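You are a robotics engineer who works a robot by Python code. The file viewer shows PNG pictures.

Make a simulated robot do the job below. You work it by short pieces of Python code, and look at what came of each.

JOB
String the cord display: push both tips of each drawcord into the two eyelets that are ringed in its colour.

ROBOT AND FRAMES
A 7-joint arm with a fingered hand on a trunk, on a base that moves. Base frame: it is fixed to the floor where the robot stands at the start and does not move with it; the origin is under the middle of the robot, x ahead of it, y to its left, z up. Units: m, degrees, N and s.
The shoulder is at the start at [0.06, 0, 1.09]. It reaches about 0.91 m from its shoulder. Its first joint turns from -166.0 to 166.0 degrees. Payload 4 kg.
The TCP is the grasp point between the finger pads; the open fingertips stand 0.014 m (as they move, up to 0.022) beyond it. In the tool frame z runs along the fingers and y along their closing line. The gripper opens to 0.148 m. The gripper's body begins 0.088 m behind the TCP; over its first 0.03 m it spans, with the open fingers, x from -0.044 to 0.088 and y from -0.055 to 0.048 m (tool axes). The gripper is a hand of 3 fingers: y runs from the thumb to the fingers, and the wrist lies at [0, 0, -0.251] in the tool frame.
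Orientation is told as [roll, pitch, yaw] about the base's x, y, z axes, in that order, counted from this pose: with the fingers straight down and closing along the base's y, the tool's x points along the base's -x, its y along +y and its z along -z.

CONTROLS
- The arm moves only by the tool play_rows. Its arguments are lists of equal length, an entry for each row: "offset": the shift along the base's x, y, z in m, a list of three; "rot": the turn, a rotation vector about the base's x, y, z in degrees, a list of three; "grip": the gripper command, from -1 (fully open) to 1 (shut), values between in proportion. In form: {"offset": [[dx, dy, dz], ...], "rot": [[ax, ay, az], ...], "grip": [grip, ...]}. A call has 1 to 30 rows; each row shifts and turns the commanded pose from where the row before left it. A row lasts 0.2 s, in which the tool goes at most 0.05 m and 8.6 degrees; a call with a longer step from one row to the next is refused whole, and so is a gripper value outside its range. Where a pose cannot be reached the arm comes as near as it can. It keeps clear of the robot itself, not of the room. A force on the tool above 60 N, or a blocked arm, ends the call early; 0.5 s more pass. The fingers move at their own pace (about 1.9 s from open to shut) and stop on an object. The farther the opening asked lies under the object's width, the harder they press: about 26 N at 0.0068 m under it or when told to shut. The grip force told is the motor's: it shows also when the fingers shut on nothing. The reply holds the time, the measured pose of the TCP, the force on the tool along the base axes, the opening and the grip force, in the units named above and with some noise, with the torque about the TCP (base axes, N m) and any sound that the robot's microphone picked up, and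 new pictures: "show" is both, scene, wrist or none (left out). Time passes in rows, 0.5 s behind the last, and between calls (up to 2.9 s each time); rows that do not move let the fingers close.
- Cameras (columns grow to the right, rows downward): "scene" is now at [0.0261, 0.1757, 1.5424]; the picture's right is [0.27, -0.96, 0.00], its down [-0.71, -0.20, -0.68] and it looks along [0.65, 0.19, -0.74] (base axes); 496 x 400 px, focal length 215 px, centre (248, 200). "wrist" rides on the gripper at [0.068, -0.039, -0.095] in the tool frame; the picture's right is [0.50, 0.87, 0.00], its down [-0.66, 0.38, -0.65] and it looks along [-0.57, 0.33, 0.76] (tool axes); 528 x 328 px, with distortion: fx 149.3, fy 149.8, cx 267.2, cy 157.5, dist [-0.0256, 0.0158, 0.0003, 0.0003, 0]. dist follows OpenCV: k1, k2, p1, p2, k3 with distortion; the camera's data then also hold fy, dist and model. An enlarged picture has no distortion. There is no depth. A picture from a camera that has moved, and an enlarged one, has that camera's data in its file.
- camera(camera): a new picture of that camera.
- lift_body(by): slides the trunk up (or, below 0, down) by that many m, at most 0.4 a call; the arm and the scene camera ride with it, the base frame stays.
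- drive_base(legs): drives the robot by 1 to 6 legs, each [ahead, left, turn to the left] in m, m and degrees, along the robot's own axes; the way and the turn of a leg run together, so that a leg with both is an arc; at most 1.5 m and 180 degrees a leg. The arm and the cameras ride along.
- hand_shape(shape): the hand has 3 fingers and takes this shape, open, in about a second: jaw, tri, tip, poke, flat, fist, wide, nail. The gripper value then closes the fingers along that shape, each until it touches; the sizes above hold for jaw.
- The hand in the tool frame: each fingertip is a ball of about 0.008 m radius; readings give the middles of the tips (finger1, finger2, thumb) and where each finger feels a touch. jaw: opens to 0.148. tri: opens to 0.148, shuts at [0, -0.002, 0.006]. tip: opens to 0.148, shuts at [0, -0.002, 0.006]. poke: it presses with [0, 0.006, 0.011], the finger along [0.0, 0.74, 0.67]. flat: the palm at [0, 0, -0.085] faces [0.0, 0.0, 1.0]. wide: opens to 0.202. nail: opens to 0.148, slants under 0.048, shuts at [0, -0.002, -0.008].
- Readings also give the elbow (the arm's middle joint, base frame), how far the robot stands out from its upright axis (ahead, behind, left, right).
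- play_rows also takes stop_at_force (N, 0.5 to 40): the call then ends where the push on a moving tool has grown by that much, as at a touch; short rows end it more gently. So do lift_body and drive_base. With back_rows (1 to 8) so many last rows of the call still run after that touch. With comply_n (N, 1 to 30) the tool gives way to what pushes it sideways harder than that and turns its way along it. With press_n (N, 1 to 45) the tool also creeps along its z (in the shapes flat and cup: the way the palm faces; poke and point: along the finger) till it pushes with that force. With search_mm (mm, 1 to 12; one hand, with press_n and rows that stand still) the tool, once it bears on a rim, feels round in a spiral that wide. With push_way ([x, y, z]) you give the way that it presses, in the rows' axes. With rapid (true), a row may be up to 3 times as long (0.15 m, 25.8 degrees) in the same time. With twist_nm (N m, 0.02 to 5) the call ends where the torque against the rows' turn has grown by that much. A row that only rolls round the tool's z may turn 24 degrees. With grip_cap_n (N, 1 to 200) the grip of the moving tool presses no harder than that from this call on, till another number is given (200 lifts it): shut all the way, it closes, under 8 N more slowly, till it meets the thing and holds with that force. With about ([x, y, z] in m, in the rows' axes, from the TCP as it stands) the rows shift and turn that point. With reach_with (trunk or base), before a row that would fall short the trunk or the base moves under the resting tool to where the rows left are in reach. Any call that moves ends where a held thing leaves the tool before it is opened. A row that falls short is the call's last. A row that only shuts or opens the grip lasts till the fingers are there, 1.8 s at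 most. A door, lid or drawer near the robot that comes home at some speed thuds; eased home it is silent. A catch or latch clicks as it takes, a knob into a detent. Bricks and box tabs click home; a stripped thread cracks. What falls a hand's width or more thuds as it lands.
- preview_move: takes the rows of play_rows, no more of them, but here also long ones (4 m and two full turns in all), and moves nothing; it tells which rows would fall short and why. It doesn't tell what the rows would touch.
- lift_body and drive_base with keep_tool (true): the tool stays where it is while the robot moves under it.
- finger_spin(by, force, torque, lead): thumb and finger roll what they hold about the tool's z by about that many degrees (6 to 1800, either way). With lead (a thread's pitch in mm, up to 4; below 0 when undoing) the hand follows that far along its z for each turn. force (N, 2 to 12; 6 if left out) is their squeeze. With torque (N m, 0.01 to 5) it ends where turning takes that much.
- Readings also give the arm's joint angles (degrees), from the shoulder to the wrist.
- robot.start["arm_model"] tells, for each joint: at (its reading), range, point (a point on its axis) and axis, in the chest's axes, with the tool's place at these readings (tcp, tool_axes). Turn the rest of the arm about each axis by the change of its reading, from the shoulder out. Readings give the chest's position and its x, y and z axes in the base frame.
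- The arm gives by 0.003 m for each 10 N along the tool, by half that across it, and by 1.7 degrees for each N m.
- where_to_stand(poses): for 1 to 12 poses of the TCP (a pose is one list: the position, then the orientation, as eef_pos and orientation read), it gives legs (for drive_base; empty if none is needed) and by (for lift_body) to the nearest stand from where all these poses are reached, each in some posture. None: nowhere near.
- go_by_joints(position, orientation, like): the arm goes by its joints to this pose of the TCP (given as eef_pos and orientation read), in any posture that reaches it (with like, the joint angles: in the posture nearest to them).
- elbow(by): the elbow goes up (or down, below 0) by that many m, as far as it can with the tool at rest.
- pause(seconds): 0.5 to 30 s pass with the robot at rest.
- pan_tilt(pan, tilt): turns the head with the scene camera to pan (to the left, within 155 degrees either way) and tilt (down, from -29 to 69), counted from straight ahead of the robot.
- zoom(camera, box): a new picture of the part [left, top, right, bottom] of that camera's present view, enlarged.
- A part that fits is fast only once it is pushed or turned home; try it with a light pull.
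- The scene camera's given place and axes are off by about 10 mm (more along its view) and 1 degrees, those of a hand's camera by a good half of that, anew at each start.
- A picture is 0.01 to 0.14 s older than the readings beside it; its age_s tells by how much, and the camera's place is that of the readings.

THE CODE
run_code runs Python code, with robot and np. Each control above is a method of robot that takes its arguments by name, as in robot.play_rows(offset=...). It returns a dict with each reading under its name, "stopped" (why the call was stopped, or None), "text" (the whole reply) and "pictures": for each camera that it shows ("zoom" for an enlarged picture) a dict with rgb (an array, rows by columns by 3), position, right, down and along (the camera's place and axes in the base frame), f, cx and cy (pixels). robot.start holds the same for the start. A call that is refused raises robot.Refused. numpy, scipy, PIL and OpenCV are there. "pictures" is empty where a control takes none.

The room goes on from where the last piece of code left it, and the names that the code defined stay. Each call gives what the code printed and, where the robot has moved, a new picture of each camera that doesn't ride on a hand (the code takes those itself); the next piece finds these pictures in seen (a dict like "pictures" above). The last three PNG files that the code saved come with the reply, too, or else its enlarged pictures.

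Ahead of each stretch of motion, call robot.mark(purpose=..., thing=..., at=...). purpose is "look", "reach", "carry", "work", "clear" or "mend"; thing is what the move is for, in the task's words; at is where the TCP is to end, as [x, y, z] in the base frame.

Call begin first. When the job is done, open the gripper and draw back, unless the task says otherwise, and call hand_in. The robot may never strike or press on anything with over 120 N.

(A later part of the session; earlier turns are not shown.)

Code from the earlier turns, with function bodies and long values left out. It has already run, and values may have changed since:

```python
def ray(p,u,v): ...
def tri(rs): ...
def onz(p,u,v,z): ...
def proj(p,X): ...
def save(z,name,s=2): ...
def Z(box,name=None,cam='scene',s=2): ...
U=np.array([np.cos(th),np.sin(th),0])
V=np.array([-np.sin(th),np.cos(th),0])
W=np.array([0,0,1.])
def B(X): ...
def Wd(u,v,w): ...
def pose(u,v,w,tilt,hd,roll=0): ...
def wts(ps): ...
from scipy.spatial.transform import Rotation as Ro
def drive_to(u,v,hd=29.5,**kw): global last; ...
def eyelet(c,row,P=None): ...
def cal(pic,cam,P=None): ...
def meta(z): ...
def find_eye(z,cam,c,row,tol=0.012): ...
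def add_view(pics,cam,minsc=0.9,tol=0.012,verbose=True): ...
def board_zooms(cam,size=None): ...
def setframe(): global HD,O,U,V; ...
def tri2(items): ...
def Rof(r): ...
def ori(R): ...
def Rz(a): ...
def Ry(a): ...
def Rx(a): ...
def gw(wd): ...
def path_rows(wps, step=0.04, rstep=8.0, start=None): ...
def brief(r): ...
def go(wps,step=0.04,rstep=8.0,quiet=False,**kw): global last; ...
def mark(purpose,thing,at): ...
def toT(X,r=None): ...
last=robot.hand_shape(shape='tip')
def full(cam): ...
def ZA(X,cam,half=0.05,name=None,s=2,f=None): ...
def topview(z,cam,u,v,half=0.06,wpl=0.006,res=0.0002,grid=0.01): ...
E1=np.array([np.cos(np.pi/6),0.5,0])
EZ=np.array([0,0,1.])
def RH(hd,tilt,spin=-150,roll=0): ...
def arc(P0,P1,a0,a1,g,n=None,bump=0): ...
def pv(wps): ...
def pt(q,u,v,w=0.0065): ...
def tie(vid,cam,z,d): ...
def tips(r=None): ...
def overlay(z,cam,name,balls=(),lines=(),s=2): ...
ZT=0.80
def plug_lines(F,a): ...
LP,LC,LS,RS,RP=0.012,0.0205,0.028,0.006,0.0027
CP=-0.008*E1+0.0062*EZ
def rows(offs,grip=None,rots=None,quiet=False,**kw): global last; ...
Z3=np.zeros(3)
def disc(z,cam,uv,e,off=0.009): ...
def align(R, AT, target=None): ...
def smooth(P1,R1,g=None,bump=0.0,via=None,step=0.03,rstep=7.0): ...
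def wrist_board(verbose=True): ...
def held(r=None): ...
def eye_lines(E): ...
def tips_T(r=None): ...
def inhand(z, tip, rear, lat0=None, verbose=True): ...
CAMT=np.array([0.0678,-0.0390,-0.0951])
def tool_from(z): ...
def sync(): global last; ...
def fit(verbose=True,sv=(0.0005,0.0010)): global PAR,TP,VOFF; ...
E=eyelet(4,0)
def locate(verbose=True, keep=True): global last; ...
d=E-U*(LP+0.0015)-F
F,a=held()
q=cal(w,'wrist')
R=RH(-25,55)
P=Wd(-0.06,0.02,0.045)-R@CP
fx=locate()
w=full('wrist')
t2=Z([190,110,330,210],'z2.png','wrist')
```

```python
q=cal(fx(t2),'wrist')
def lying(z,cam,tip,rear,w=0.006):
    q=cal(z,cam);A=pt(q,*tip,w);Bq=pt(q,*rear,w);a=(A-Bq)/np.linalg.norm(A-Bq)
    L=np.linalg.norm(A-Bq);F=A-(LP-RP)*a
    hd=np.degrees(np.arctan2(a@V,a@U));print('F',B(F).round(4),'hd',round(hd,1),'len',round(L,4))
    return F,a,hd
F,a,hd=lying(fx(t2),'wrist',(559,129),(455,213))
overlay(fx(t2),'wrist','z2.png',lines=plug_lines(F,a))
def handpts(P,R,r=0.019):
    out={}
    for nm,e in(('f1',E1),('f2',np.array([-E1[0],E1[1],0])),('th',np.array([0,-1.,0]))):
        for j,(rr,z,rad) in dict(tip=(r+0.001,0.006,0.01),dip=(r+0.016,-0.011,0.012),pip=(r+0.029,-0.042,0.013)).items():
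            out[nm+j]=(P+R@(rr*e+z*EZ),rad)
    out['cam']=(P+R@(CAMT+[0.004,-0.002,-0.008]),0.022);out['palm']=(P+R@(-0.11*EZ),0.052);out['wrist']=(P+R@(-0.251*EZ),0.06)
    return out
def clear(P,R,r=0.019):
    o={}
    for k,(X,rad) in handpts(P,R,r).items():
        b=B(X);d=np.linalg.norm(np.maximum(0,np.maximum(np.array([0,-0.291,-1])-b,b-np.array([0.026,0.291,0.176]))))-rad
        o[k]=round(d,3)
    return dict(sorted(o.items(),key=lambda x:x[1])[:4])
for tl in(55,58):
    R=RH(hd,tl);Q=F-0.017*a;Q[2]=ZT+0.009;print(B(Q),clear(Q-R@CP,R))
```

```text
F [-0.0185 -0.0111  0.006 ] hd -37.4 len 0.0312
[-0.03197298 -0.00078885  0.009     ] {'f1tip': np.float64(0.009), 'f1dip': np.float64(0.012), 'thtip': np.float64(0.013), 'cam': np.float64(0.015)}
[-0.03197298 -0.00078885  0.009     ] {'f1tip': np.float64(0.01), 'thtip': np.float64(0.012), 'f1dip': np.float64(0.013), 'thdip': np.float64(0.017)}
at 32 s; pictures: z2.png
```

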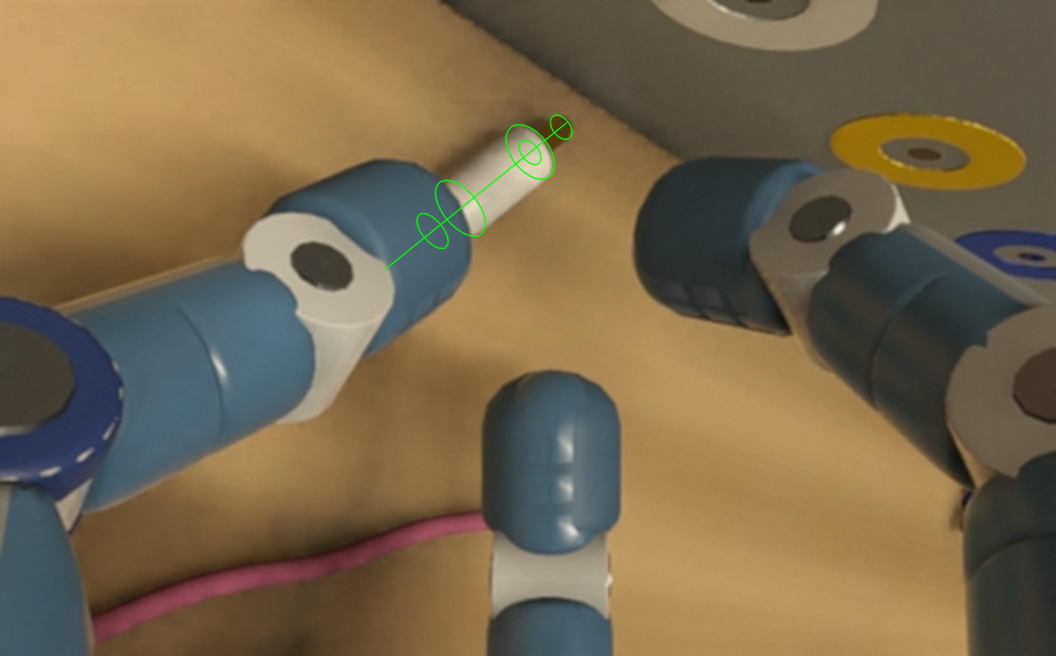

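```python
TILT=56
def grasp_pose(F,a,back=0.017,tilt=None,hd=None):
    hd=np.degrees(np.arctan2(a@V,a@U)) if hd is None else hd
    R=RH(hd,TILT if tilt is None else tilt);Q=F-back*a;Q[2]=ZT+0.009
    return Q-R@CP,R
def show_tips(): print('   tips',[B(t).round(4).tolist() for t in tips()])
DOWN=[0,0,-1]
Pg,R=grasp_pose(F,a)
mark('mend','white drawcord',Pg)
r=go(smooth(Pg+W*0.018,R,gw(0.023))+[(Pg+W*0.003,R,None,0.008)],rstep=8.5);show_tips()
r=rows([Z3]*4,gw(0.017),press_n=4,push_way=DOWN);show_tips()
r=rows([Z3]*3,1.0,press_n=4,push_way=DOWN,grip_cap_n=5);show_tips()
t2=Z([235,115,315,185],'z1.png','wrist')
```

```text
t 32.9 B [-0.0323  0.0005  0.0212] ori [  37.2   46.1 -140.1] F [-0.2, 0.2, 0.6] T [-0.03, 0.04, 0.01] w 0.0229 gf 0.1 stop None
    fingertips: [[0.0165, 0.0107, 0.0062], [-0.0175, 0.0088, 0.0054], [0.0004, -0.0189, 0.0055]]
    joint angles: [-69.3, 83.7, -62.6, 93.6, 23.4, 13.9, 128.6]
    joints allow a turn about the tool's z of: [80.0, -360.0]
   tips [[-0.0201, -0.01, 0.0342], [-0.0434, -0.0117, 0.0093], [-0.0226, 0.0139, 0.0105]]
t 34.4 B [-0.0328  0.002   0.0174] ori [  37.2   46.1 -140. ] F [-0.4, 0.5, 3.8] T [0.03, 0.01, 0.02] w 0.0164 gf 1.6 stop None
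    mean force: [-0.31, 0.4, 0.92]
    fingertips: [[0.0108, 0.0075, 0.004], [-0.0111, 0.0082, 0.0043], [-0.0001, -0.0143, 0.0054]]
    touch: [-, [-0.0101, 0.0011, 0.0068], [-0.0042, -0.0086, 0.0049]]
    joint angles: [-69.1, 84.3, -62.5, 93.2, 23.7, 13.8, 128.8]
    joints allow a turn about the tool's z of: [80.0, -360.0]
   tips [[-0.025, -0.0053, 0.0261], [-0.04, -0.0085, 0.0105], [-0.025, 0.0115, 0.0084]]
t 35.2 B [-0.0323  0.0012  0.017 ] ori [  37.2   46.2 -139.9] F [-1.0, 0.9, 3.2] T [-0.02, 0.02, 0.01] w 0.0122 gf 4.6 stop None
    mean force: [-0.37, 0.94, 2.92]
    fingertips: [[0.0084, 0.0033, 0.0028], [-0.0099, 0.0079, 0.0049], [-0.0002, -0.0113, 0.0053]]
    touch: [-, [-0.009, 0.0021, 0.0059], [-0.0043, -0.0093, 0.007]]
    joint angles: [-69.2, 84.3, -62.5, 93.2, 23.7, 13.9, 128.9]
    joints allow a turn about the tool's z of: [80.0, -360.0]
   tips [[-0.0257, -0.0021, 0.0229], [-0.0382, -0.0091, 0.0105], [-0.0255, 0.0082, 0.0092]]
at 35 s; pictures: scene, z1.png
```

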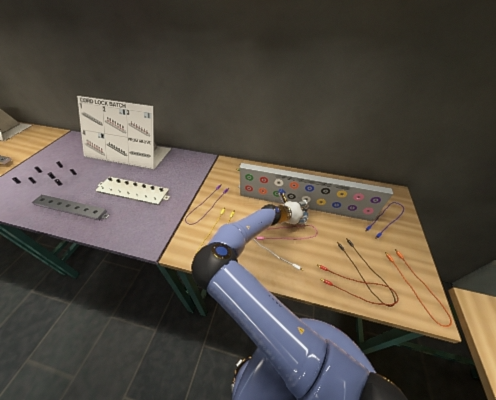

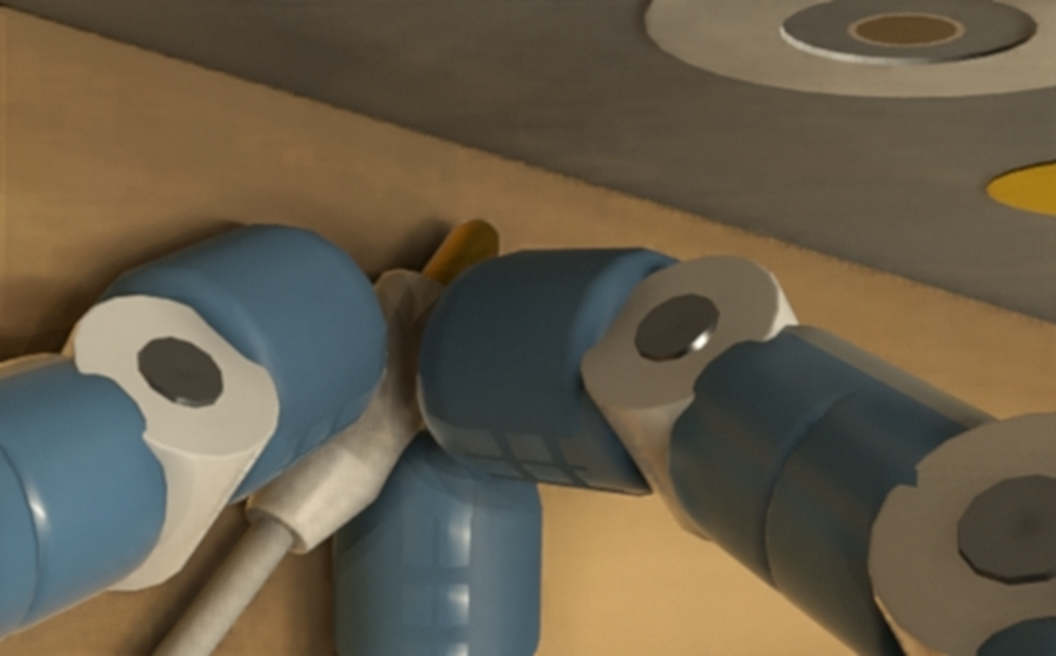

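```python
sync()
FT,AT=inhand(t2,(476,243),(272,530))
E=eyelet(4,0);Ri=align(Rof(last),AT);Pi=E-U*(LP+0.006)-Ri@FT
P0=np.array(last['eef_pos'])
mark('carry','white drawcord',E-Ri@FT)
off=[(P0+W*0.004,None,None),(P0+W*0.012-U*0.002,None,None)]
sv_=last;last=dict(last,eef_pos=off[-1][0]);wp=off+smooth(Pi,Ri,via=Pi-U*0.02-W*0.005,step=0.015);last=sv_
r=go(wp,rstep=8.5)
fx=locate();F,a=held();print(B(F)-B(E))
t2=Z([235,115,315,185],'z1.png','wrist')
overlay(fx(t2),'wrist','z2.png',lines=plug_lines(*held())+eye_lines(E));
```

```text
FT [0.0004 0.001  0.0206] AT [0.541 0.285 0.791] pitch 52.3 yaw 1.3 tips [[-0.0091, 0.0022, 0.0172], [-0.0161, -0.0107, 0.0052], [-0.016, 0.0107, 0.004]]
t 37.2 B [-0.0344  0.0007  0.0728] ori [  33.4   43.  -107. ] F [-0.2, 0.3, 0.7] T [0.0, 0.01, -0.03] w 0.0111 gf 5.3 stop None
    fingertips: [[0.0065, 0.0032, 0.0038], [-0.0102, 0.0055, 0.0047], [0.0011, -0.0119, 0.0059]]
    touch: [-, [-0.0087, 0.0006, 0.0075], [-0.005, -0.0085, 0.0072]]
    joint angles: [-50.3, 53.1, -43.1, 114.3, -11.7, -26.7, 108.5]
    joints allow a turn about the tool's z of: [230.0, -360.0]
locate [(3, 0), (3, 1), (4, 0), (4, 1)] shift [ 0.3 -1.   0.8] [-0.08 -0.04 -0.08] rms 0.78
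[-0.01622878 -0.00089479  0.00060994]
at 38 s; pictures: scene, z1.png, z2.png
```

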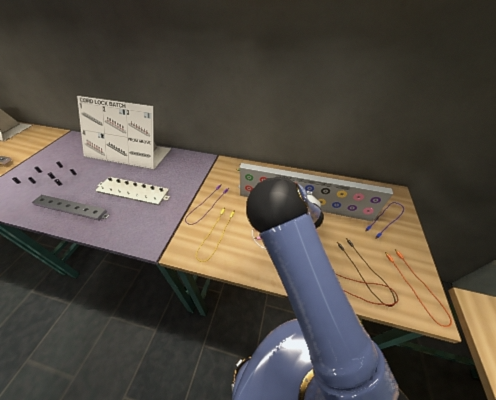

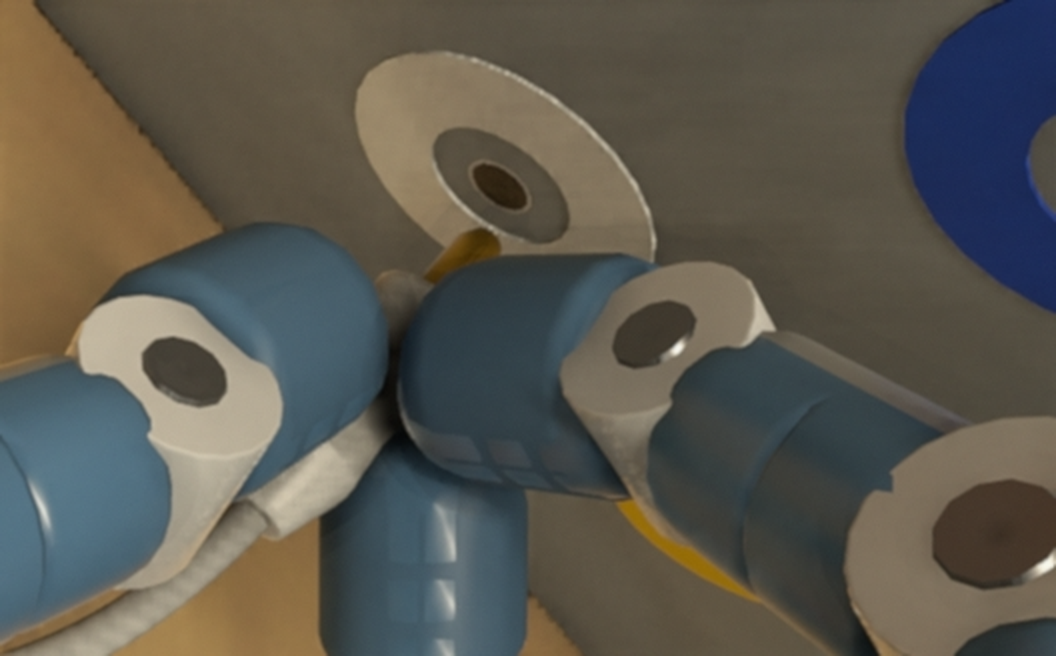

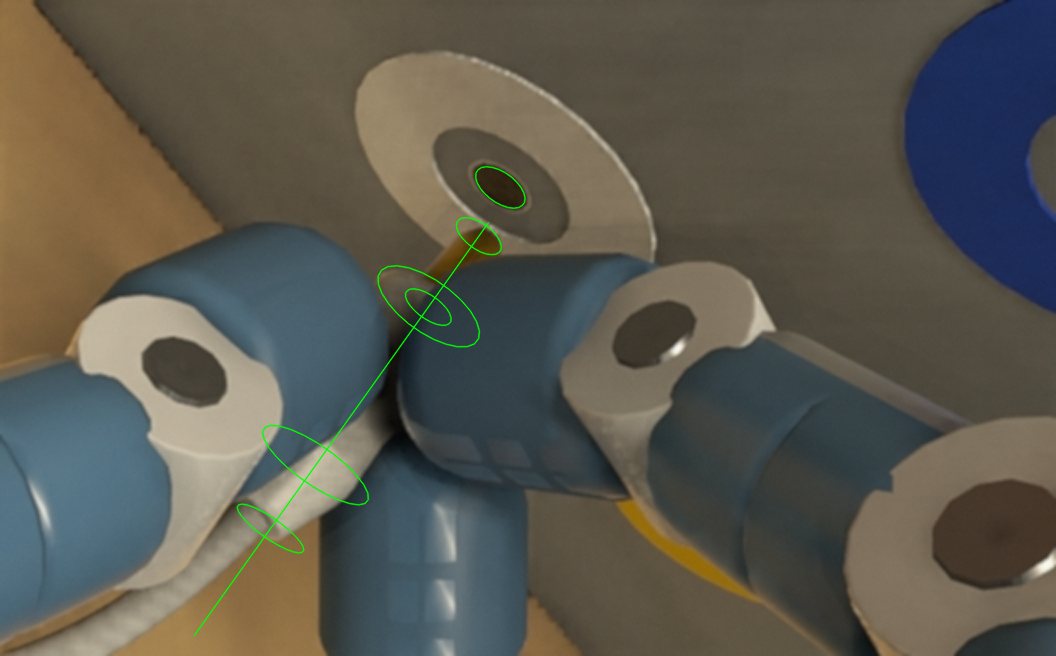

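```python
FT,AT=inhand(fx(t2),(478,250),(254,517))
F,a=held();print(B(F)-B(E),'hd',np.degrees(np.arctan2(a@V,a@U)),'pitch',np.degrees(np.arcsin(a[2])))
Ri=align(Rof(last),AT);Pi=E-U*(LP+0.002)-Ri@FT
mark('work','white drawcord',E-Ri@FT)
r=go([(Pi,Ri,None),(Pi+U*0.014,Ri,None,0.002)],stop_at_force=4)
fx=locate();F,a=held();print(B(F)-B(E))
t2=Z([235,115,315,185],'z1.png','wrist')
overlay(fx(t2),'wrist','z2.png',lines=plug_lines(*held())+eye_lines(E));
```

```text
FT [0.0005 0.0008 0.0201] AT [0.503 0.359 0.786] pitch 52.0 yaw -3.4 tips [[-0.0089, 0.0004, 0.0151], [-0.0158, -0.0104, 0.004], [-0.0154, 0.0104, 0.0041]]
[-0.01670046 -0.0006243   0.00085651] hd -4.864872791651106 pitch 0.4846708929138102
t 39.5 B [-0.0242 -0.0012  0.0722] ori [  32.8   42.8 -102.6] F [0.5, 0.4, 0.0] T [-0.02, 0.0, 0.03] w 0.0 gf 2.5 stop stopped in row 7: the held thing left the tool; the commanded pose is now the measured one
    fingertips: [[0.0082, 0.0061, 0.0066], [-0.0072, 0.0035, 0.0059], [0.0002, -0.0077, 0.0068]]
    joint angles: [-44.7, 52.0, -39.9, 112.8, -18.6, -29.5, 107.6]
    joints allow a turn about the tool's z of: [230.0, -360.0]
    stopped in row 7: the held thing left the tool; the commanded pose is now the measured one
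locate [(3, 0), (3, 1), (4, 1), (5, 0)] shift [ 0.8 -0.6  0.2] [-0.12 -0.04 -0.09] rms 0.36
[-0.00674586 -0.0014444  -0.00072578]
at 40 s; pictures: scene, z1.png, z2.png
```

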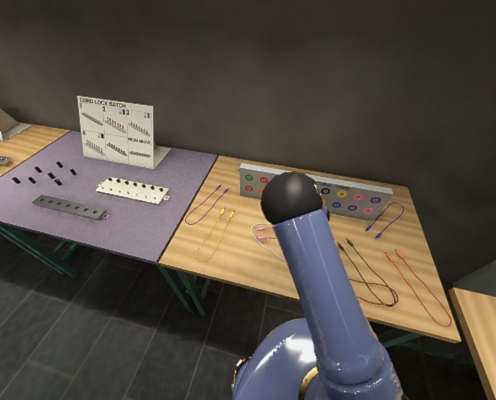

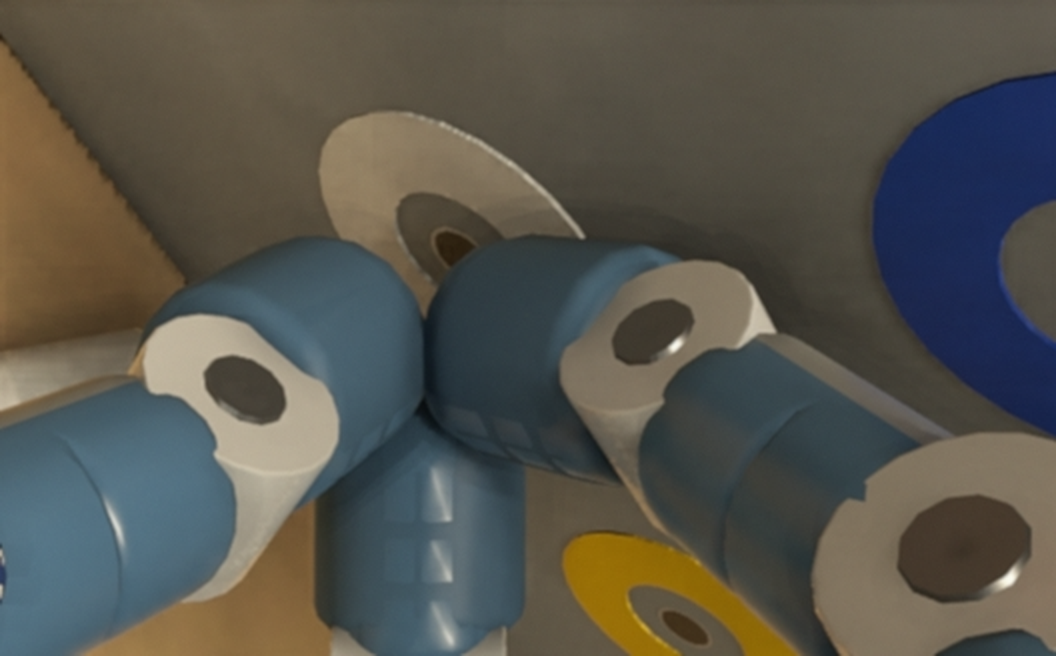

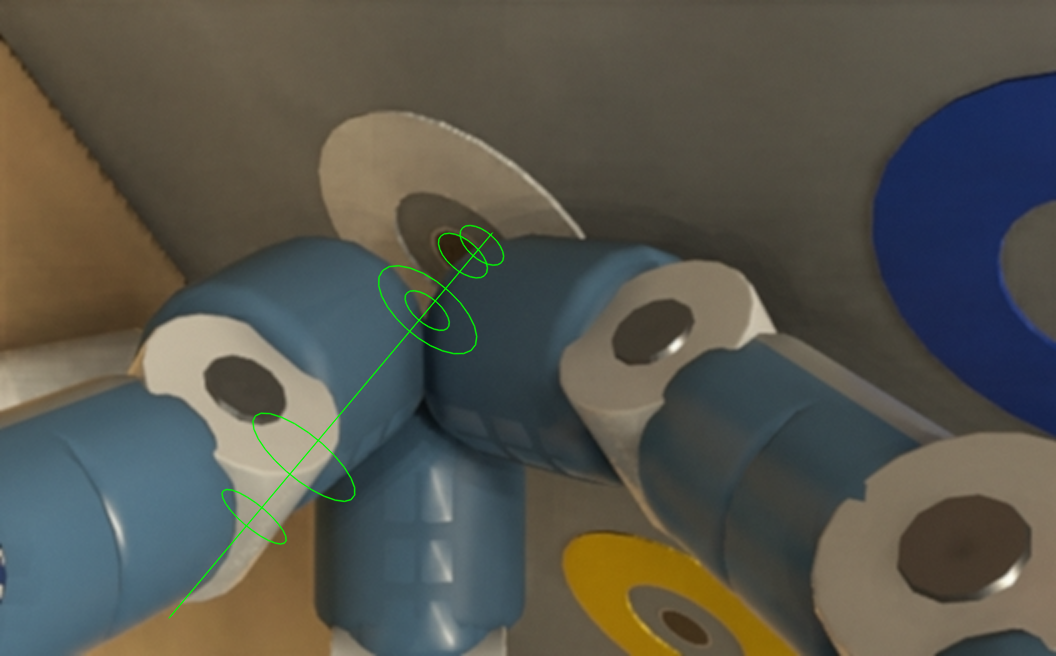

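```python
R=RH(-25,55);P=Wd(-0.06,0.02,0.045)-R@CP
mark('mend','white drawcord',P)
r=go([(np.array(last['eef_pos'])-U*0.015,None,None)]+smooth(P,R,gw(0.026))[1:],rstep=8.5);fx=locate()
w=full('wrist');save(w,'z1.png')
t2=Z([190,110,330,210],'z2.png','wrist')
```

```text
t 41.3 B [-0.0621  0.0223  0.0556] ori [  35.4   45.2 -129.2] F [-0.1, 0.8, 0.1] T [-0.01, 0.03, 0.01] w 0.026 gf 0.0 stop None
    fingertips: [[0.0185, 0.01, 0.0061], [-0.0182, 0.0105, 0.0062], [0.0002, -0.022, 0.0062]]
    joint angles: [-71.8, 69.5, -57.0, 108.3, 22.0, -2.5, 114.2]
    joints allow a turn about the tool's z of: [130.0, -360.0]
locate [(3, 0), (4, 0), (4, 1), (5, 0), (5, 1), (6, 0)] shift [-0.6 -0.6  0.5] [-0.06  0.07 -0.05] rms 0.47
at 41 s; pictures: scene, z1.png, z2.png
```

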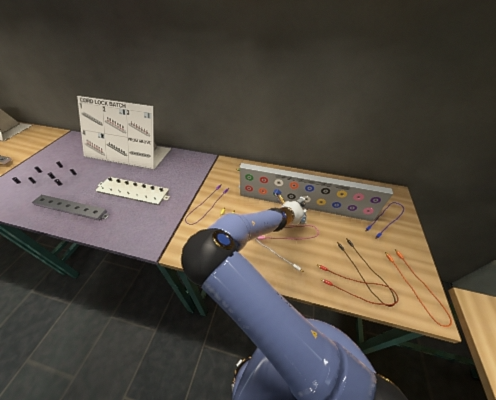

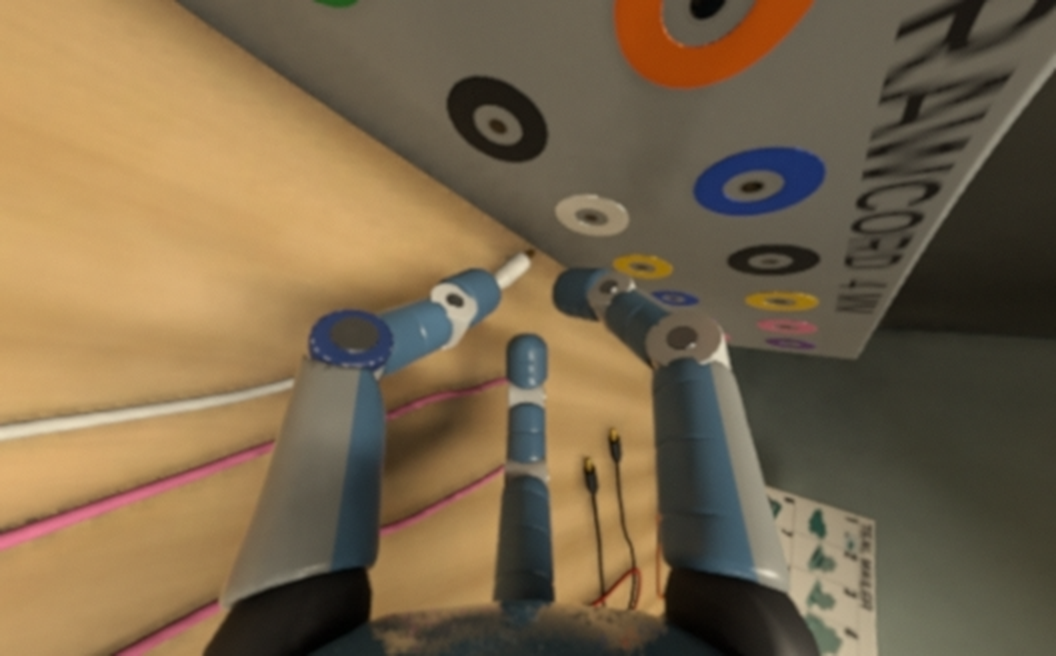

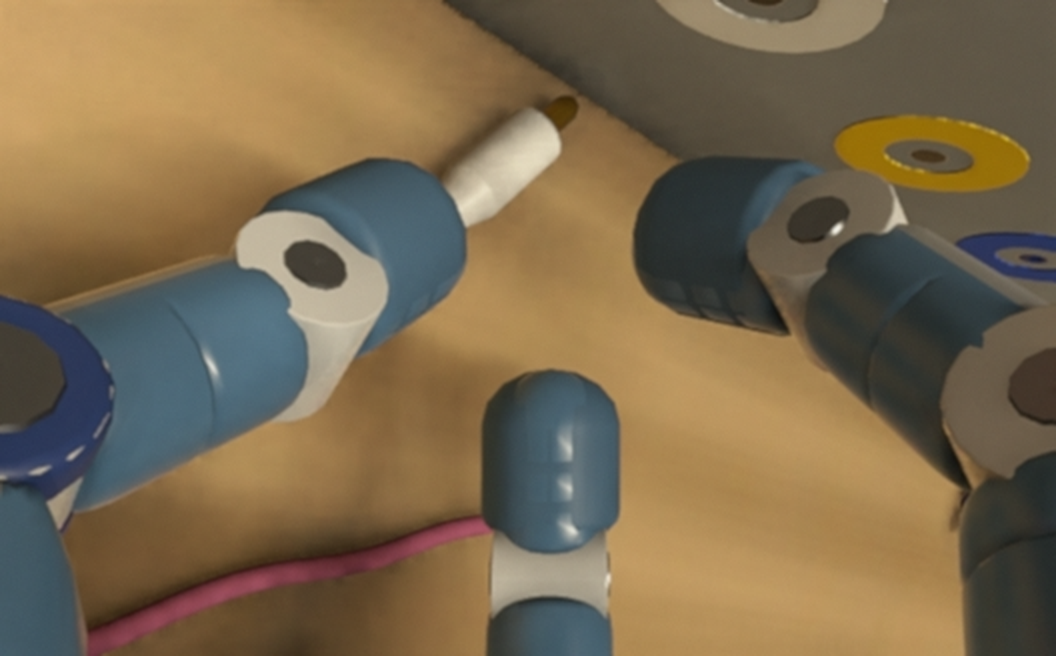

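```python
F,a,hd=lying(fx(t2),'wrist',(565,109),(452,208))
Pg,R=grasp_pose(F,a,0.0165);print(clear(Pg,R))
mark('mend','white drawcord',Pg)
r=go(smooth(Pg+W*0.018,R,gw(0.022))+[(Pg+W*0.003,R,None,0.008)],rstep=8.5,quiet=True);show_tips()
r=rows([Z3]*4,gw(0.017),press_n=5,push_way=DOWN);show_tips()
r=rows([Z3]*3,1.0,press_n=5,push_way=DOWN,grip_cap_n=4);show_tips()
fx=locate()
t2=Z([235,115,315,185],'z1.png','wrist')
```

```text
F [-0.0144 -0.0103  0.006 ] hd -35.2 len 0.0349
{'f1tip': np.float64(0.005), 'f1dip': np.float64(0.008), 'thtip': np.float64(0.009), 'thdip': np.float64(0.014)}
   tips [[-0.0142, -0.0096, 0.0356], [-0.0366, -0.0121, 0.011], [-0.0178, 0.014, 0.0116]]
t 44.0 B [-0.0275  0.0022  0.0179] ori [  36.7   46.2 -138.2] F [0.5, -0.5, 5.4] T [0.02, -0.06, 0.0] w 0.0163 gf 0.0 stop None
    mean force: [-0.08, 0.28, 2.64]
    fingertips: [[0.0135, 0.0079, 0.0065], [-0.0131, 0.0078, 0.0056], [-0.0001, -0.0142, 0.0041]]
    touch: [-, [-0.0198, 0.0056, 0.0099], [-0.0048, -0.0157, 0.0135]]
    joint angles: [-68.7, 83.8, -62.2, 94.0, 29.1, 11.1, 121.9]
    joints allow a turn about the tool's z of: [80.0, -360.0]
   tips [[-0.0161, -0.006, 0.0273], [-0.0347, -0.009, 0.0086], [-0.021, 0.0126, 0.0097]]
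t 45.1 B [-0.0269  0.0018  0.0174] ori [  36.6   46.2 -138.2] F [-0.6, 0.1, 3.2] T [0.0, -0.01, 0.0] w 0.0085 gf 4.1 stop None
    mean force: [-0.08, 0.77, 3.68]
    fingertips: [[0.0044, 0.0026, 0.0047], [-0.0126, 0.0076, 0.0069], [0.0003, -0.012, 0.0048]]
    touch: [[0.0004, -0.0001, 0.0085], [-0.0087, 0.0024, 0.0061], [-0.0036, -0.0092, 0.0083]]
    joint angles: [-68.6, 83.8, -62.1, 94.1, 29.1, 10.9, 121.8]
    joints allow a turn about the tool's z of: [80.0, -360.0]
   tips [[-0.0214, -0.0021, 0.019], [-0.0327, -0.0098, 0.0076], [-0.0202, 0.01, 0.01]]
locate [(3, 0), (4, 1)] shift [ 0.  -0.6  0.8] [-0.01  0.01  0.01] rms 0.82
at 46 s; pictures: scene, z1.png
```

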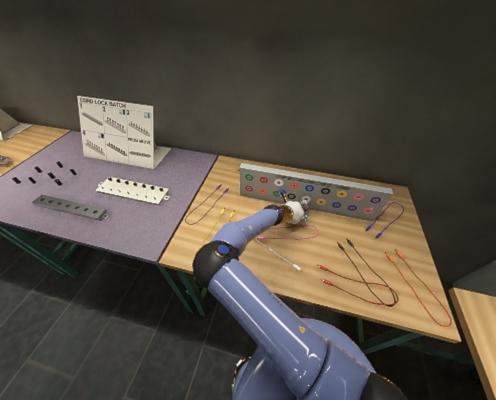

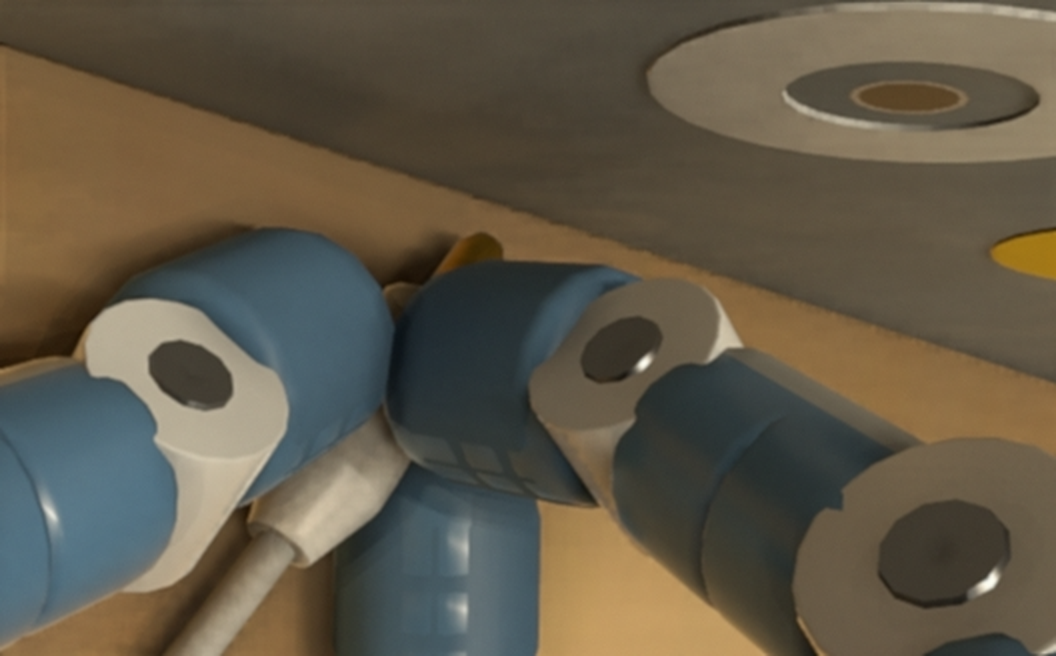

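```python
r=rows([Z3]*3,gw(0.007),press_n=5,push_way=DOWN);show_tips()
fx=locate()
t2=Z([235,115,315,185],'z1.png','wrist')
```

```text
t 47.1 B [-0.0269  0.0013  0.0163] ori [  36.7   46.1 -138.2] F [-0.9, 0.8, 4.6] T [0.05, -0.02, 0.0] w 0.0084 gf 4.0 stop None
    mean force: [-0.78, 1.2, 4.58]
    fingertips: [[0.0044, 0.0026, 0.0047], [-0.0105, 0.0089, 0.0047], [-0.0004, -0.0111, 0.0047]]
    touch: [[0.001, 0.0006, 0.0107], [-0.0094, 0.0035, 0.0061], [-0.0039, -0.0081, 0.0083]]
    joint angles: [-68.6, 83.9, -62.1, 94.0, 29.1, 10.9, 121.9]
    joints allow a turn about the tool's z of: [80.0, -360.0]
   tips [[-0.0214, -0.0026, 0.0179], [-0.0332, -0.01, 0.0098], [-0.021, 0.0087, 0.0088]]
locate [(3, 0), (4, 1)] shift [ 0.  -0.7  0.6] [-0.02  0.02  0.03] rms 0.5
at 48 s; pictures: scene, z1.png
```

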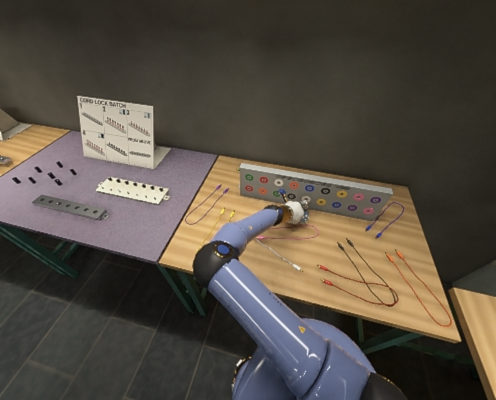

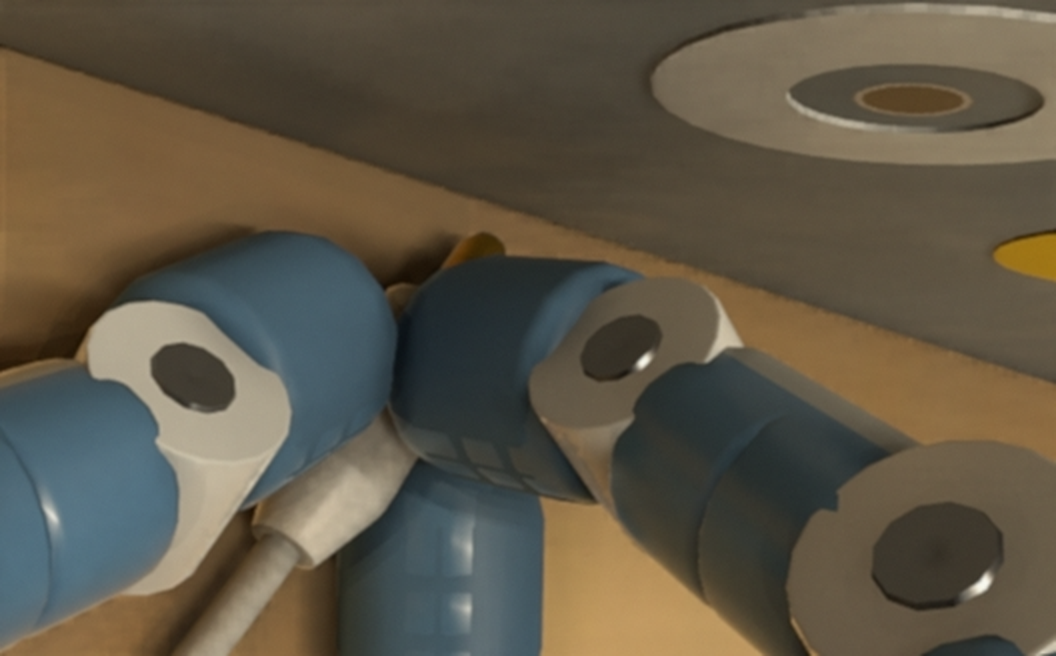

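```python
r=rows([Z3]*2,gw(0.018),press_n=5,push_way=DOWN,quiet=True);show_tips()
r=rows([Z3]*3,gw(0.009),press_n=5,push_way=DOWN,grip_cap_n=4);show_tips()
fx=locate();tA=fx(Z([235,115,315,185],None,'wrist'));lastA=last
r=rows([W*0.004,W*0.005-U*0.002]);show_tips()
tB=Z([235,115,315,185],None,'wrist')
last=robot.pause(seconds=3);brief(last)
tC=Z([235,115,315,185],None,'wrist')
save(tA,'z1.png');save(tB,'z2.png');save(tC,'z3.png')
```

```text
tips [[-0.0201, -0.0052, 0.0238], [-0.0376, -0.0137, 0.0086], [-0.0212, 0.0119, 0.0087]]
t 50.1 B [-0.028   0.0021  0.0168] ori [  36.6   46.2 -138.2] F [-0.1, 1.3, 2.0] T [0.01, 0.01, 0.01] w 0.0108 gf 3.6 stop None
    mean force: [-0.65, 0.09, 3.94]
    fingertips: [[0.0046, 0.0035, 0.004], [-0.0122, 0.0095, 0.005], [0.0, -0.0106, 0.0051]]
    touch: [-, [-0.0103, 0.004, 0.0053], [-0.0035, -0.0085, 0.008]]
    joint angles: [-68.7, 83.8, -62.1, 94.1, 29.1, 11.0, 121.8]
    joints allow a turn about the tool's z of: [80.0, -360.0]
   tips [[-0.0231, -0.0022, 0.0193], [-0.0355, -0.0101, 0.0091], [-0.0217, 0.009, 0.0096]]
locate [(3, 0)] shift [ 1.3 -0.4  0.9] [ 0.01  0.02 -0.02] rms 0.17
t 51.0 B [-0.029   0.0017  0.0244] ori [  36.6   46.  -138.1] F [0.5, -0.1, -0.5] T [-0.03, -0.01, -0.02] w 0.0089 gf 2.6 stop None
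    fingertips: [[0.0058, 0.0031, 0.0039], [-0.0122, 0.0103, 0.0051], [0.0, -0.0106, 0.0051]]
    touch: [-, [-0.009, 0.0046, 0.0074], [-0.004, -0.0058, 0.0059]]
    joint angles: [-69.1, 82.5, -62.3, 95.1, 28.8, 11.0, 121.1]
    joints allow a turn about the tool's z of: [80.0, -360.0]
   tips [[-0.0232, -0.0021, 0.0277], [-0.0366, -0.0113, 0.017], [-0.0227, 0.0085, 0.0172]]
t 54.0 B [-0.0289  0.0016  0.0243] ori [  36.7   46.  -138.3] F [-0.3, -0.3, -0.7] T [0.02, 0.01, -0.02] w 0.0081 gf 0.2 stop None
    mean force: [0.01, -0.01, -0.21]
    fingertips: [[0.0084, 0.0043, 0.0054], [-0.0131, 0.009, 0.0061], [-0.0003, -0.0121, 0.0055]]
    touch: [-, [-0.0105, 0.0028, 0.0072], [-0.0056, -0.0072, 0.0071]]
    joint angles: [-69.1, 82.6, -62.3, 95.1, 28.8, 11.0, 121.1]
at 54 s; pictures: scene, z1.png, z2.png, z3.png
```

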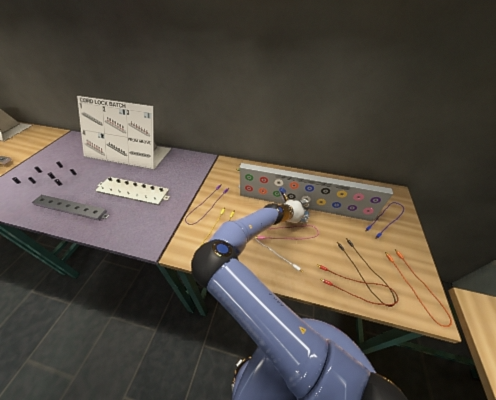

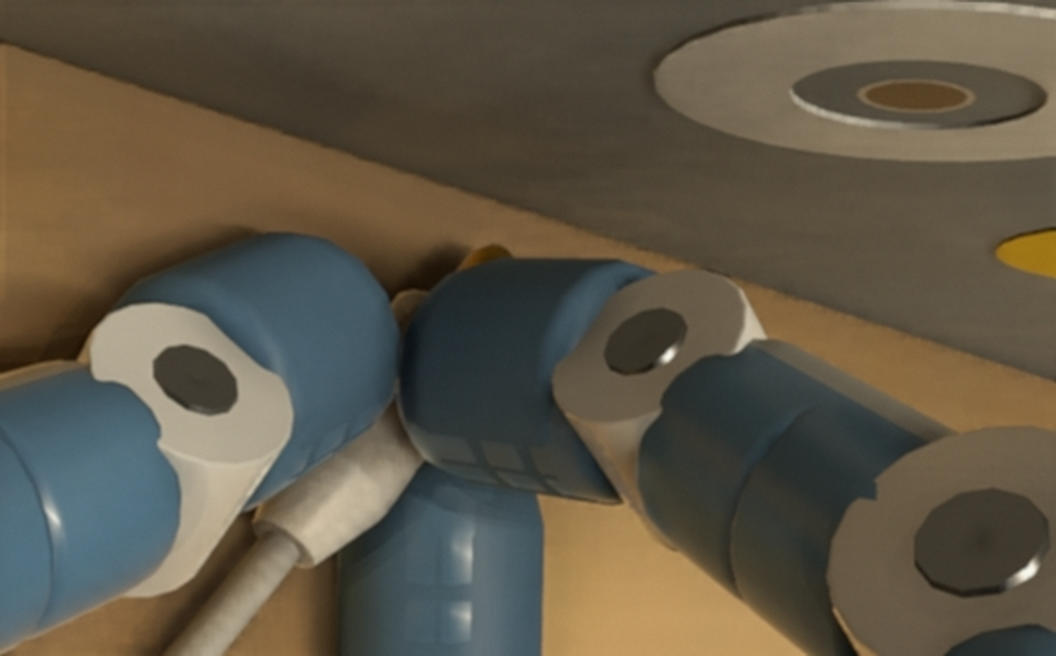

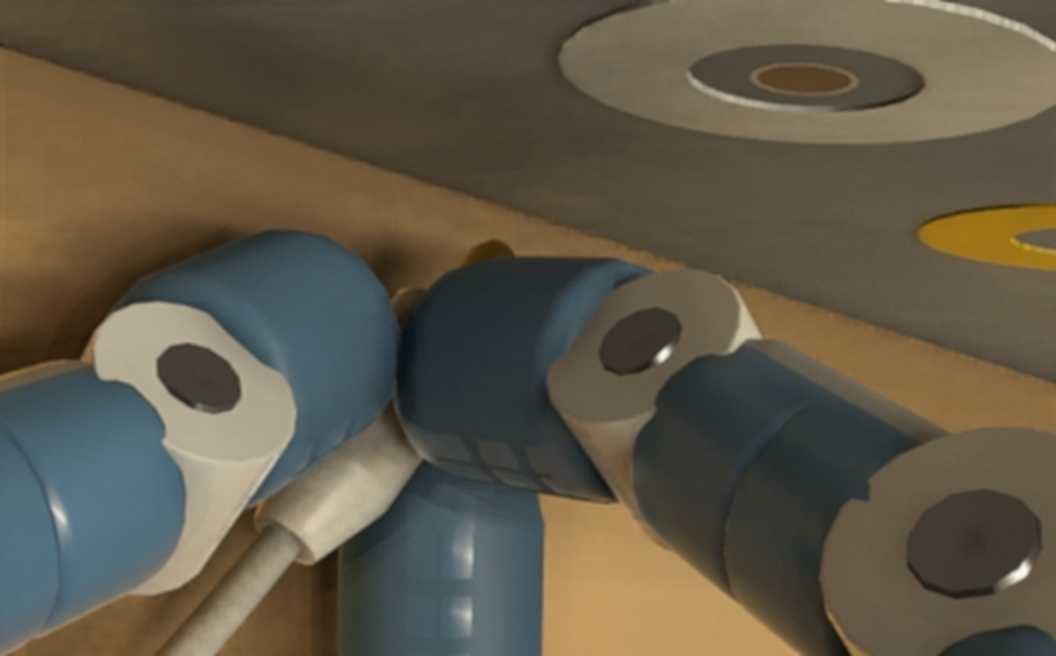

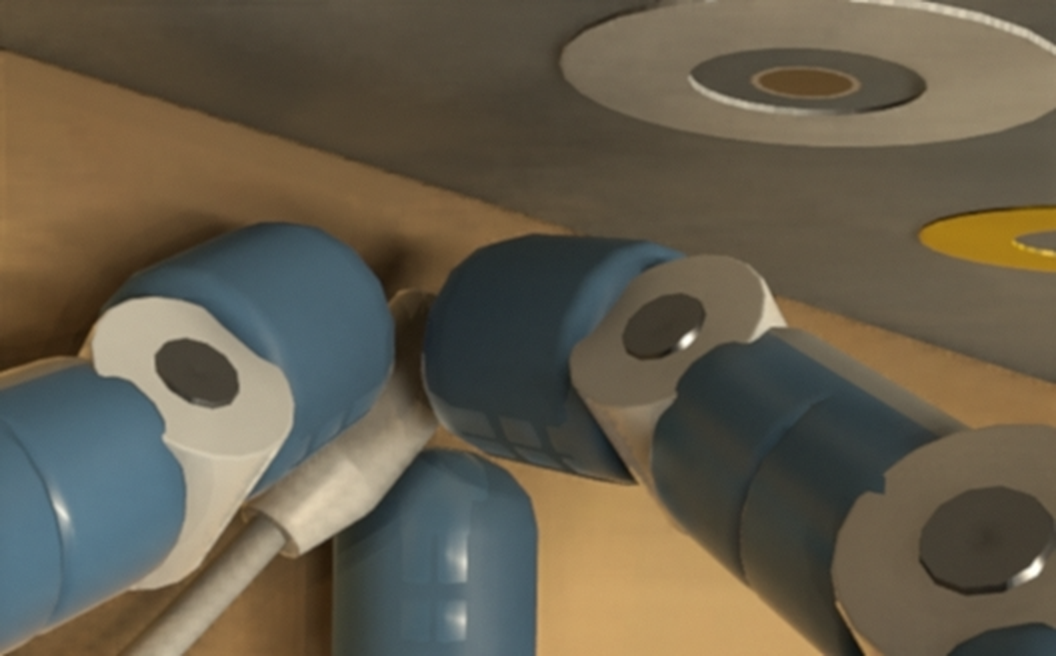

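```python
r=rows([-W*0.004,-W*0.003],quiet=True)
r=rows([Z3],gw(0.021));show_tips()
fx=locate();t2=fx(Z([235,115,315,185],None,'wrist'));save(t2,'z1.png')
```

```text
t 56.4 B [-0.0304  0.0018  0.0188] ori [  36.7   46.1 -138.1] F [0.1, -0.2, 4.2] T [0.0, -0.03, 0.03] w 0.0221 gf 3.3 stop None
    mean force: [0.36, -0.14, 2.2]
    fingertips: [[0.0143, 0.0087, 0.0054], [-0.0156, 0.0114, 0.0059], [0.0002, -0.0171, 0.0049]]
    touch: [-, [-0.024, 0.01, 0.0113], [-0.0058, -0.0184, 0.0137]]
    joint angles: [-69.1, 83.5, -62.2, 94.8, 29.2, 10.9, 121.6]
    joints allow a turn about the tool's z of: [80.0, -360.0]
   tips [[-0.0194, -0.0064, 0.0297], [-0.0401, -0.013, 0.009], [-0.0224, 0.0144, 0.0091]]
locate [(3, 0), (4, 1)] shift [ 0.3 -0.8 -0.5] [-0.02  0.03  0.02] rms 0.19
at 56 s; pictures: scene, z1.png
```

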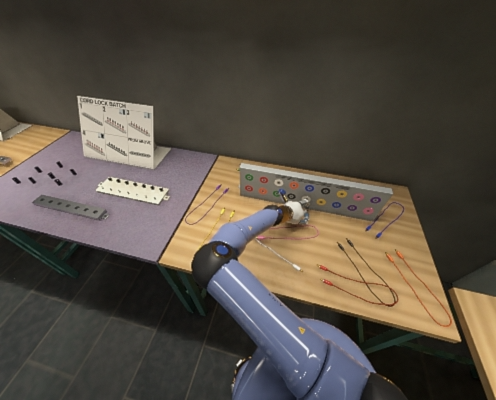

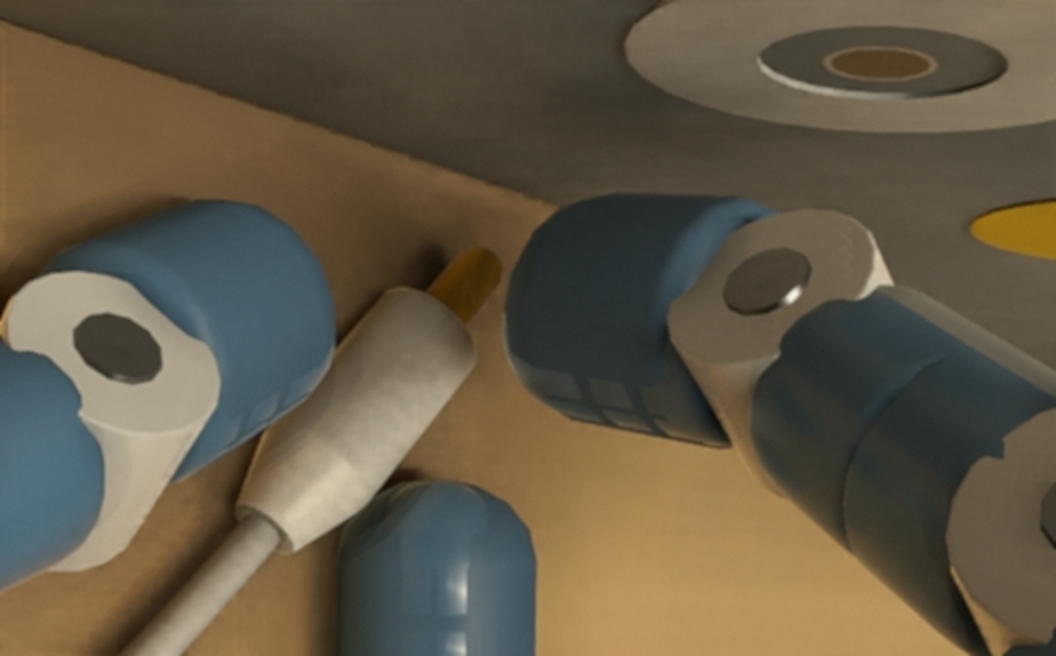

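```python
F,a,hd=lying(t2,'wrist',(478,271),(264,526))
overlay(t2,'wrist','z1.png',[(t,0.008) for t in tips()],lines=plug_lines(F,a))
b=np.cross(W,a)
for t in tips(): print(np.round([(t-F)@a,(t-F)@b,t[2]-F[2]],4))
Pg,R=grasp_pose(F,a,0.017);print(B(Pg)-B(last['eef_pos']),np.degrees(Ro.from_matrix(R@Rof(last).T).as_rotvec()))
```

```text
F [-0.0174 -0.0127  0.006 ] hd -41.5 len 0.0378
[-0.0042  0.0026  0.0234]
[-0.0154 -0.0161  0.0027]
[-0.0202  0.0162  0.0028]
[-0.00072196 -0.00124846  0.00062058] [-0.09456959  0.18785451 -6.49376489]
at 56 s; pictures: z1.png
```

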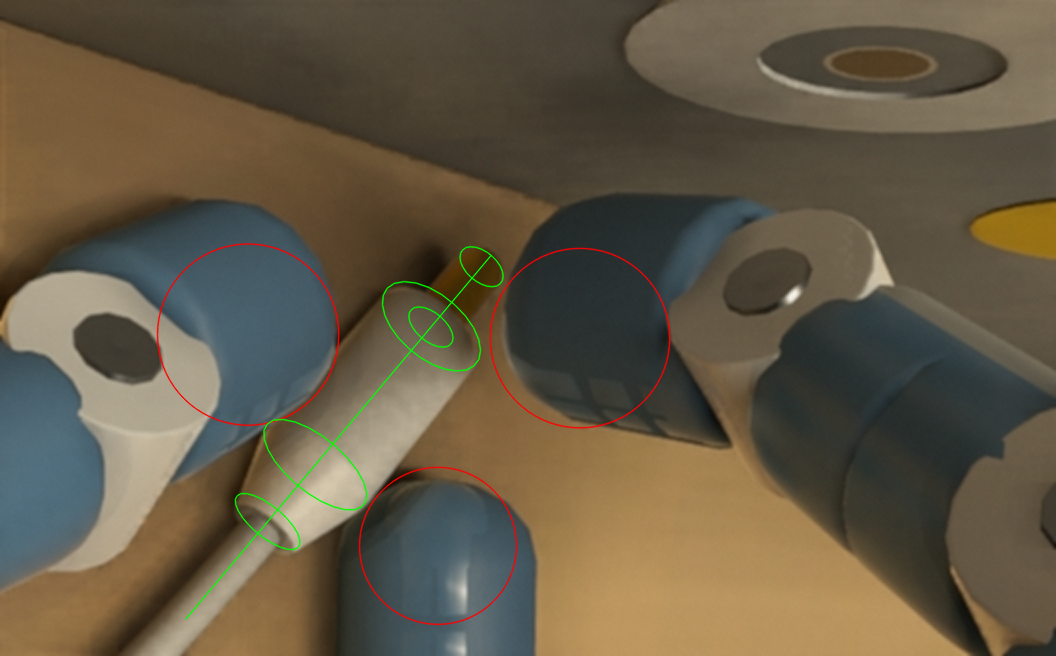

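```python
GH=gw(0.0055)
r=go([(Pg+W*0.001,R,gw(0.018))],quiet=True)
r=rows([Z3]*2,press_n=3,push_way=DOWN);show_tips()
r=rows([Z3]*3,GH,press_n=3,push_way=DOWN,grip_cap_n=3);show_tips()
fx=locate();tA=fx(Z([235,115,315,185],None,'wrist'));save(tA,'z1.png');lastA=last
Rt=Rof(last);FT=toT(F);AT=Rt.T@a;print(FT,AT)
E=eyelet(4,0);Ri=align(Rof(last),AT);Pi=E-U*(LP+0.006)-Ri@FT
P0=np.array(last['eef_pos'])
mark('carry','white drawcord',E-Ri@FT)
def lift_then(P1,R1,via=None,bump=0,step=0.03,back=None):
    global last
    P0=np.array(last['eef_pos']);bk=Z3 if back is None else back
    off=[(P0+W*0.004,None,None),(P0+W*0.012+bk,None,None)]
    sv_=last;last=dict(last,eef_pos=off[-1][0]);wp=off+smooth(P1,R1,via=via,bump=bump,step=step);last=sv_
    return wp
r=go(lift_then(Pi,Ri,via=Pi-U*0.02-W*0.005,step=0.015,back=-U*0.002),rstep=8.5)
fx=locate();F,a=held();print(B(F)-B(E))
t2=fx(Z([235,115,315,185],'z2.png','wrist'))
overlay(t2,'wrist','z3.png',lines=plug_lines(*held())+eye_lines(E));
```

```text
t 57.7 B [-0.0306  0.0014  0.0196] ori [  36.5   46.2 -145. ] F [-0.7, 0.0, 0.7] T [0.02, -0.01, 0.0] w 0.0195 gf 0.0 stop stopped in row 1: the held thing left the tool; the commanded pose is now the measured one
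    fingertips: [[0.0147, 0.0076, 0.0055], [-0.0156, 0.009, 0.0056], [-0.0008, -0.0172, 0.0049]]
    joint angles: [-69.6, 87.6, -66.5, 89.4, 30.8, 21.6, 127.0]
    joints allow a turn about the tool's z of: [70.0, -360.0]
    stopped in row 1: the held thing left the tool; the commanded pose is now the measured one
   tips [[-0.0198, -0.0072, 0.0303], [-0.0412, -0.01, 0.0089], [-0.0217, 0.013, 0.0092]]
t 59.7 B [-0.0316  0.0014  0.0177] ori [  36.5   46.2 -145. ] F [-1.0, 0.3, 3.9] T [0.02, 0.01, -0.01] w 0.01 gf 3.4 stop None
    mean force: [-0.73, 0.66, 3.26]
    fingertips: [[0.0064, 0.0044, 0.003], [-0.0094, 0.0079, 0.0063], [0.001, -0.0121, 0.0063]]
    touch: [-, [-0.0094, 0.0017, 0.0067], [-0.0037, -0.0091, 0.0071]]
    joint angles: [-69.5, 87.9, -66.5, 89.2, 30.9, 21.6, 127.2]
    joints allow a turn about the tool's z of: [70.0, -360.0]
   tips [[-0.027, -0.0036, 0.0225], [-0.0371, -0.0092, 0.0107], [-0.0226, 0.0081, 0.0099]]
locate [(3, 0), (4, 1)] shift [ 0.7 -1.4  1.1] [-0.03  0.05  0.03] rms 0.35
[0.00073491 0.00108934 0.02075007] [0.48268045 0.27531365 0.8313976 ]
t 61.9 B [-0.0372  0.0005  0.071 ] ori [  36.8   46.2 -103.3] F [0.7, 0.6, 0.8] T [0.02, 0.03, 0.0] w 0.0095 gf 3.0 stop None
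    fingertips: [[0.0064, 0.0044, 0.003], [-0.0113, 0.0062, 0.0055], [0.0001, -0.0124, 0.0068]]
    touch: [-, [-0.0099, -0.0003, 0.0075], [-0.0051, -0.0091, 0.007]]
    joint angles: [-50.3, 54.7, -42.6, 117.0, -5.7, -34.3, 103.8]
    joints allow a turn about the tool's z of: [220.0, -360.0]
locate [(3, 0), (3, 1), (4, 0), (4, 1), (5, 1)] shift [ 0.3 -1.7  0.2] [ 0.01 -0.14 -0.12] rms 1.6
[-0.01868602 -0.00160352 -0.00087007]
at 62 s; pictures: scene, z1.png, z2.png, z3.png
```

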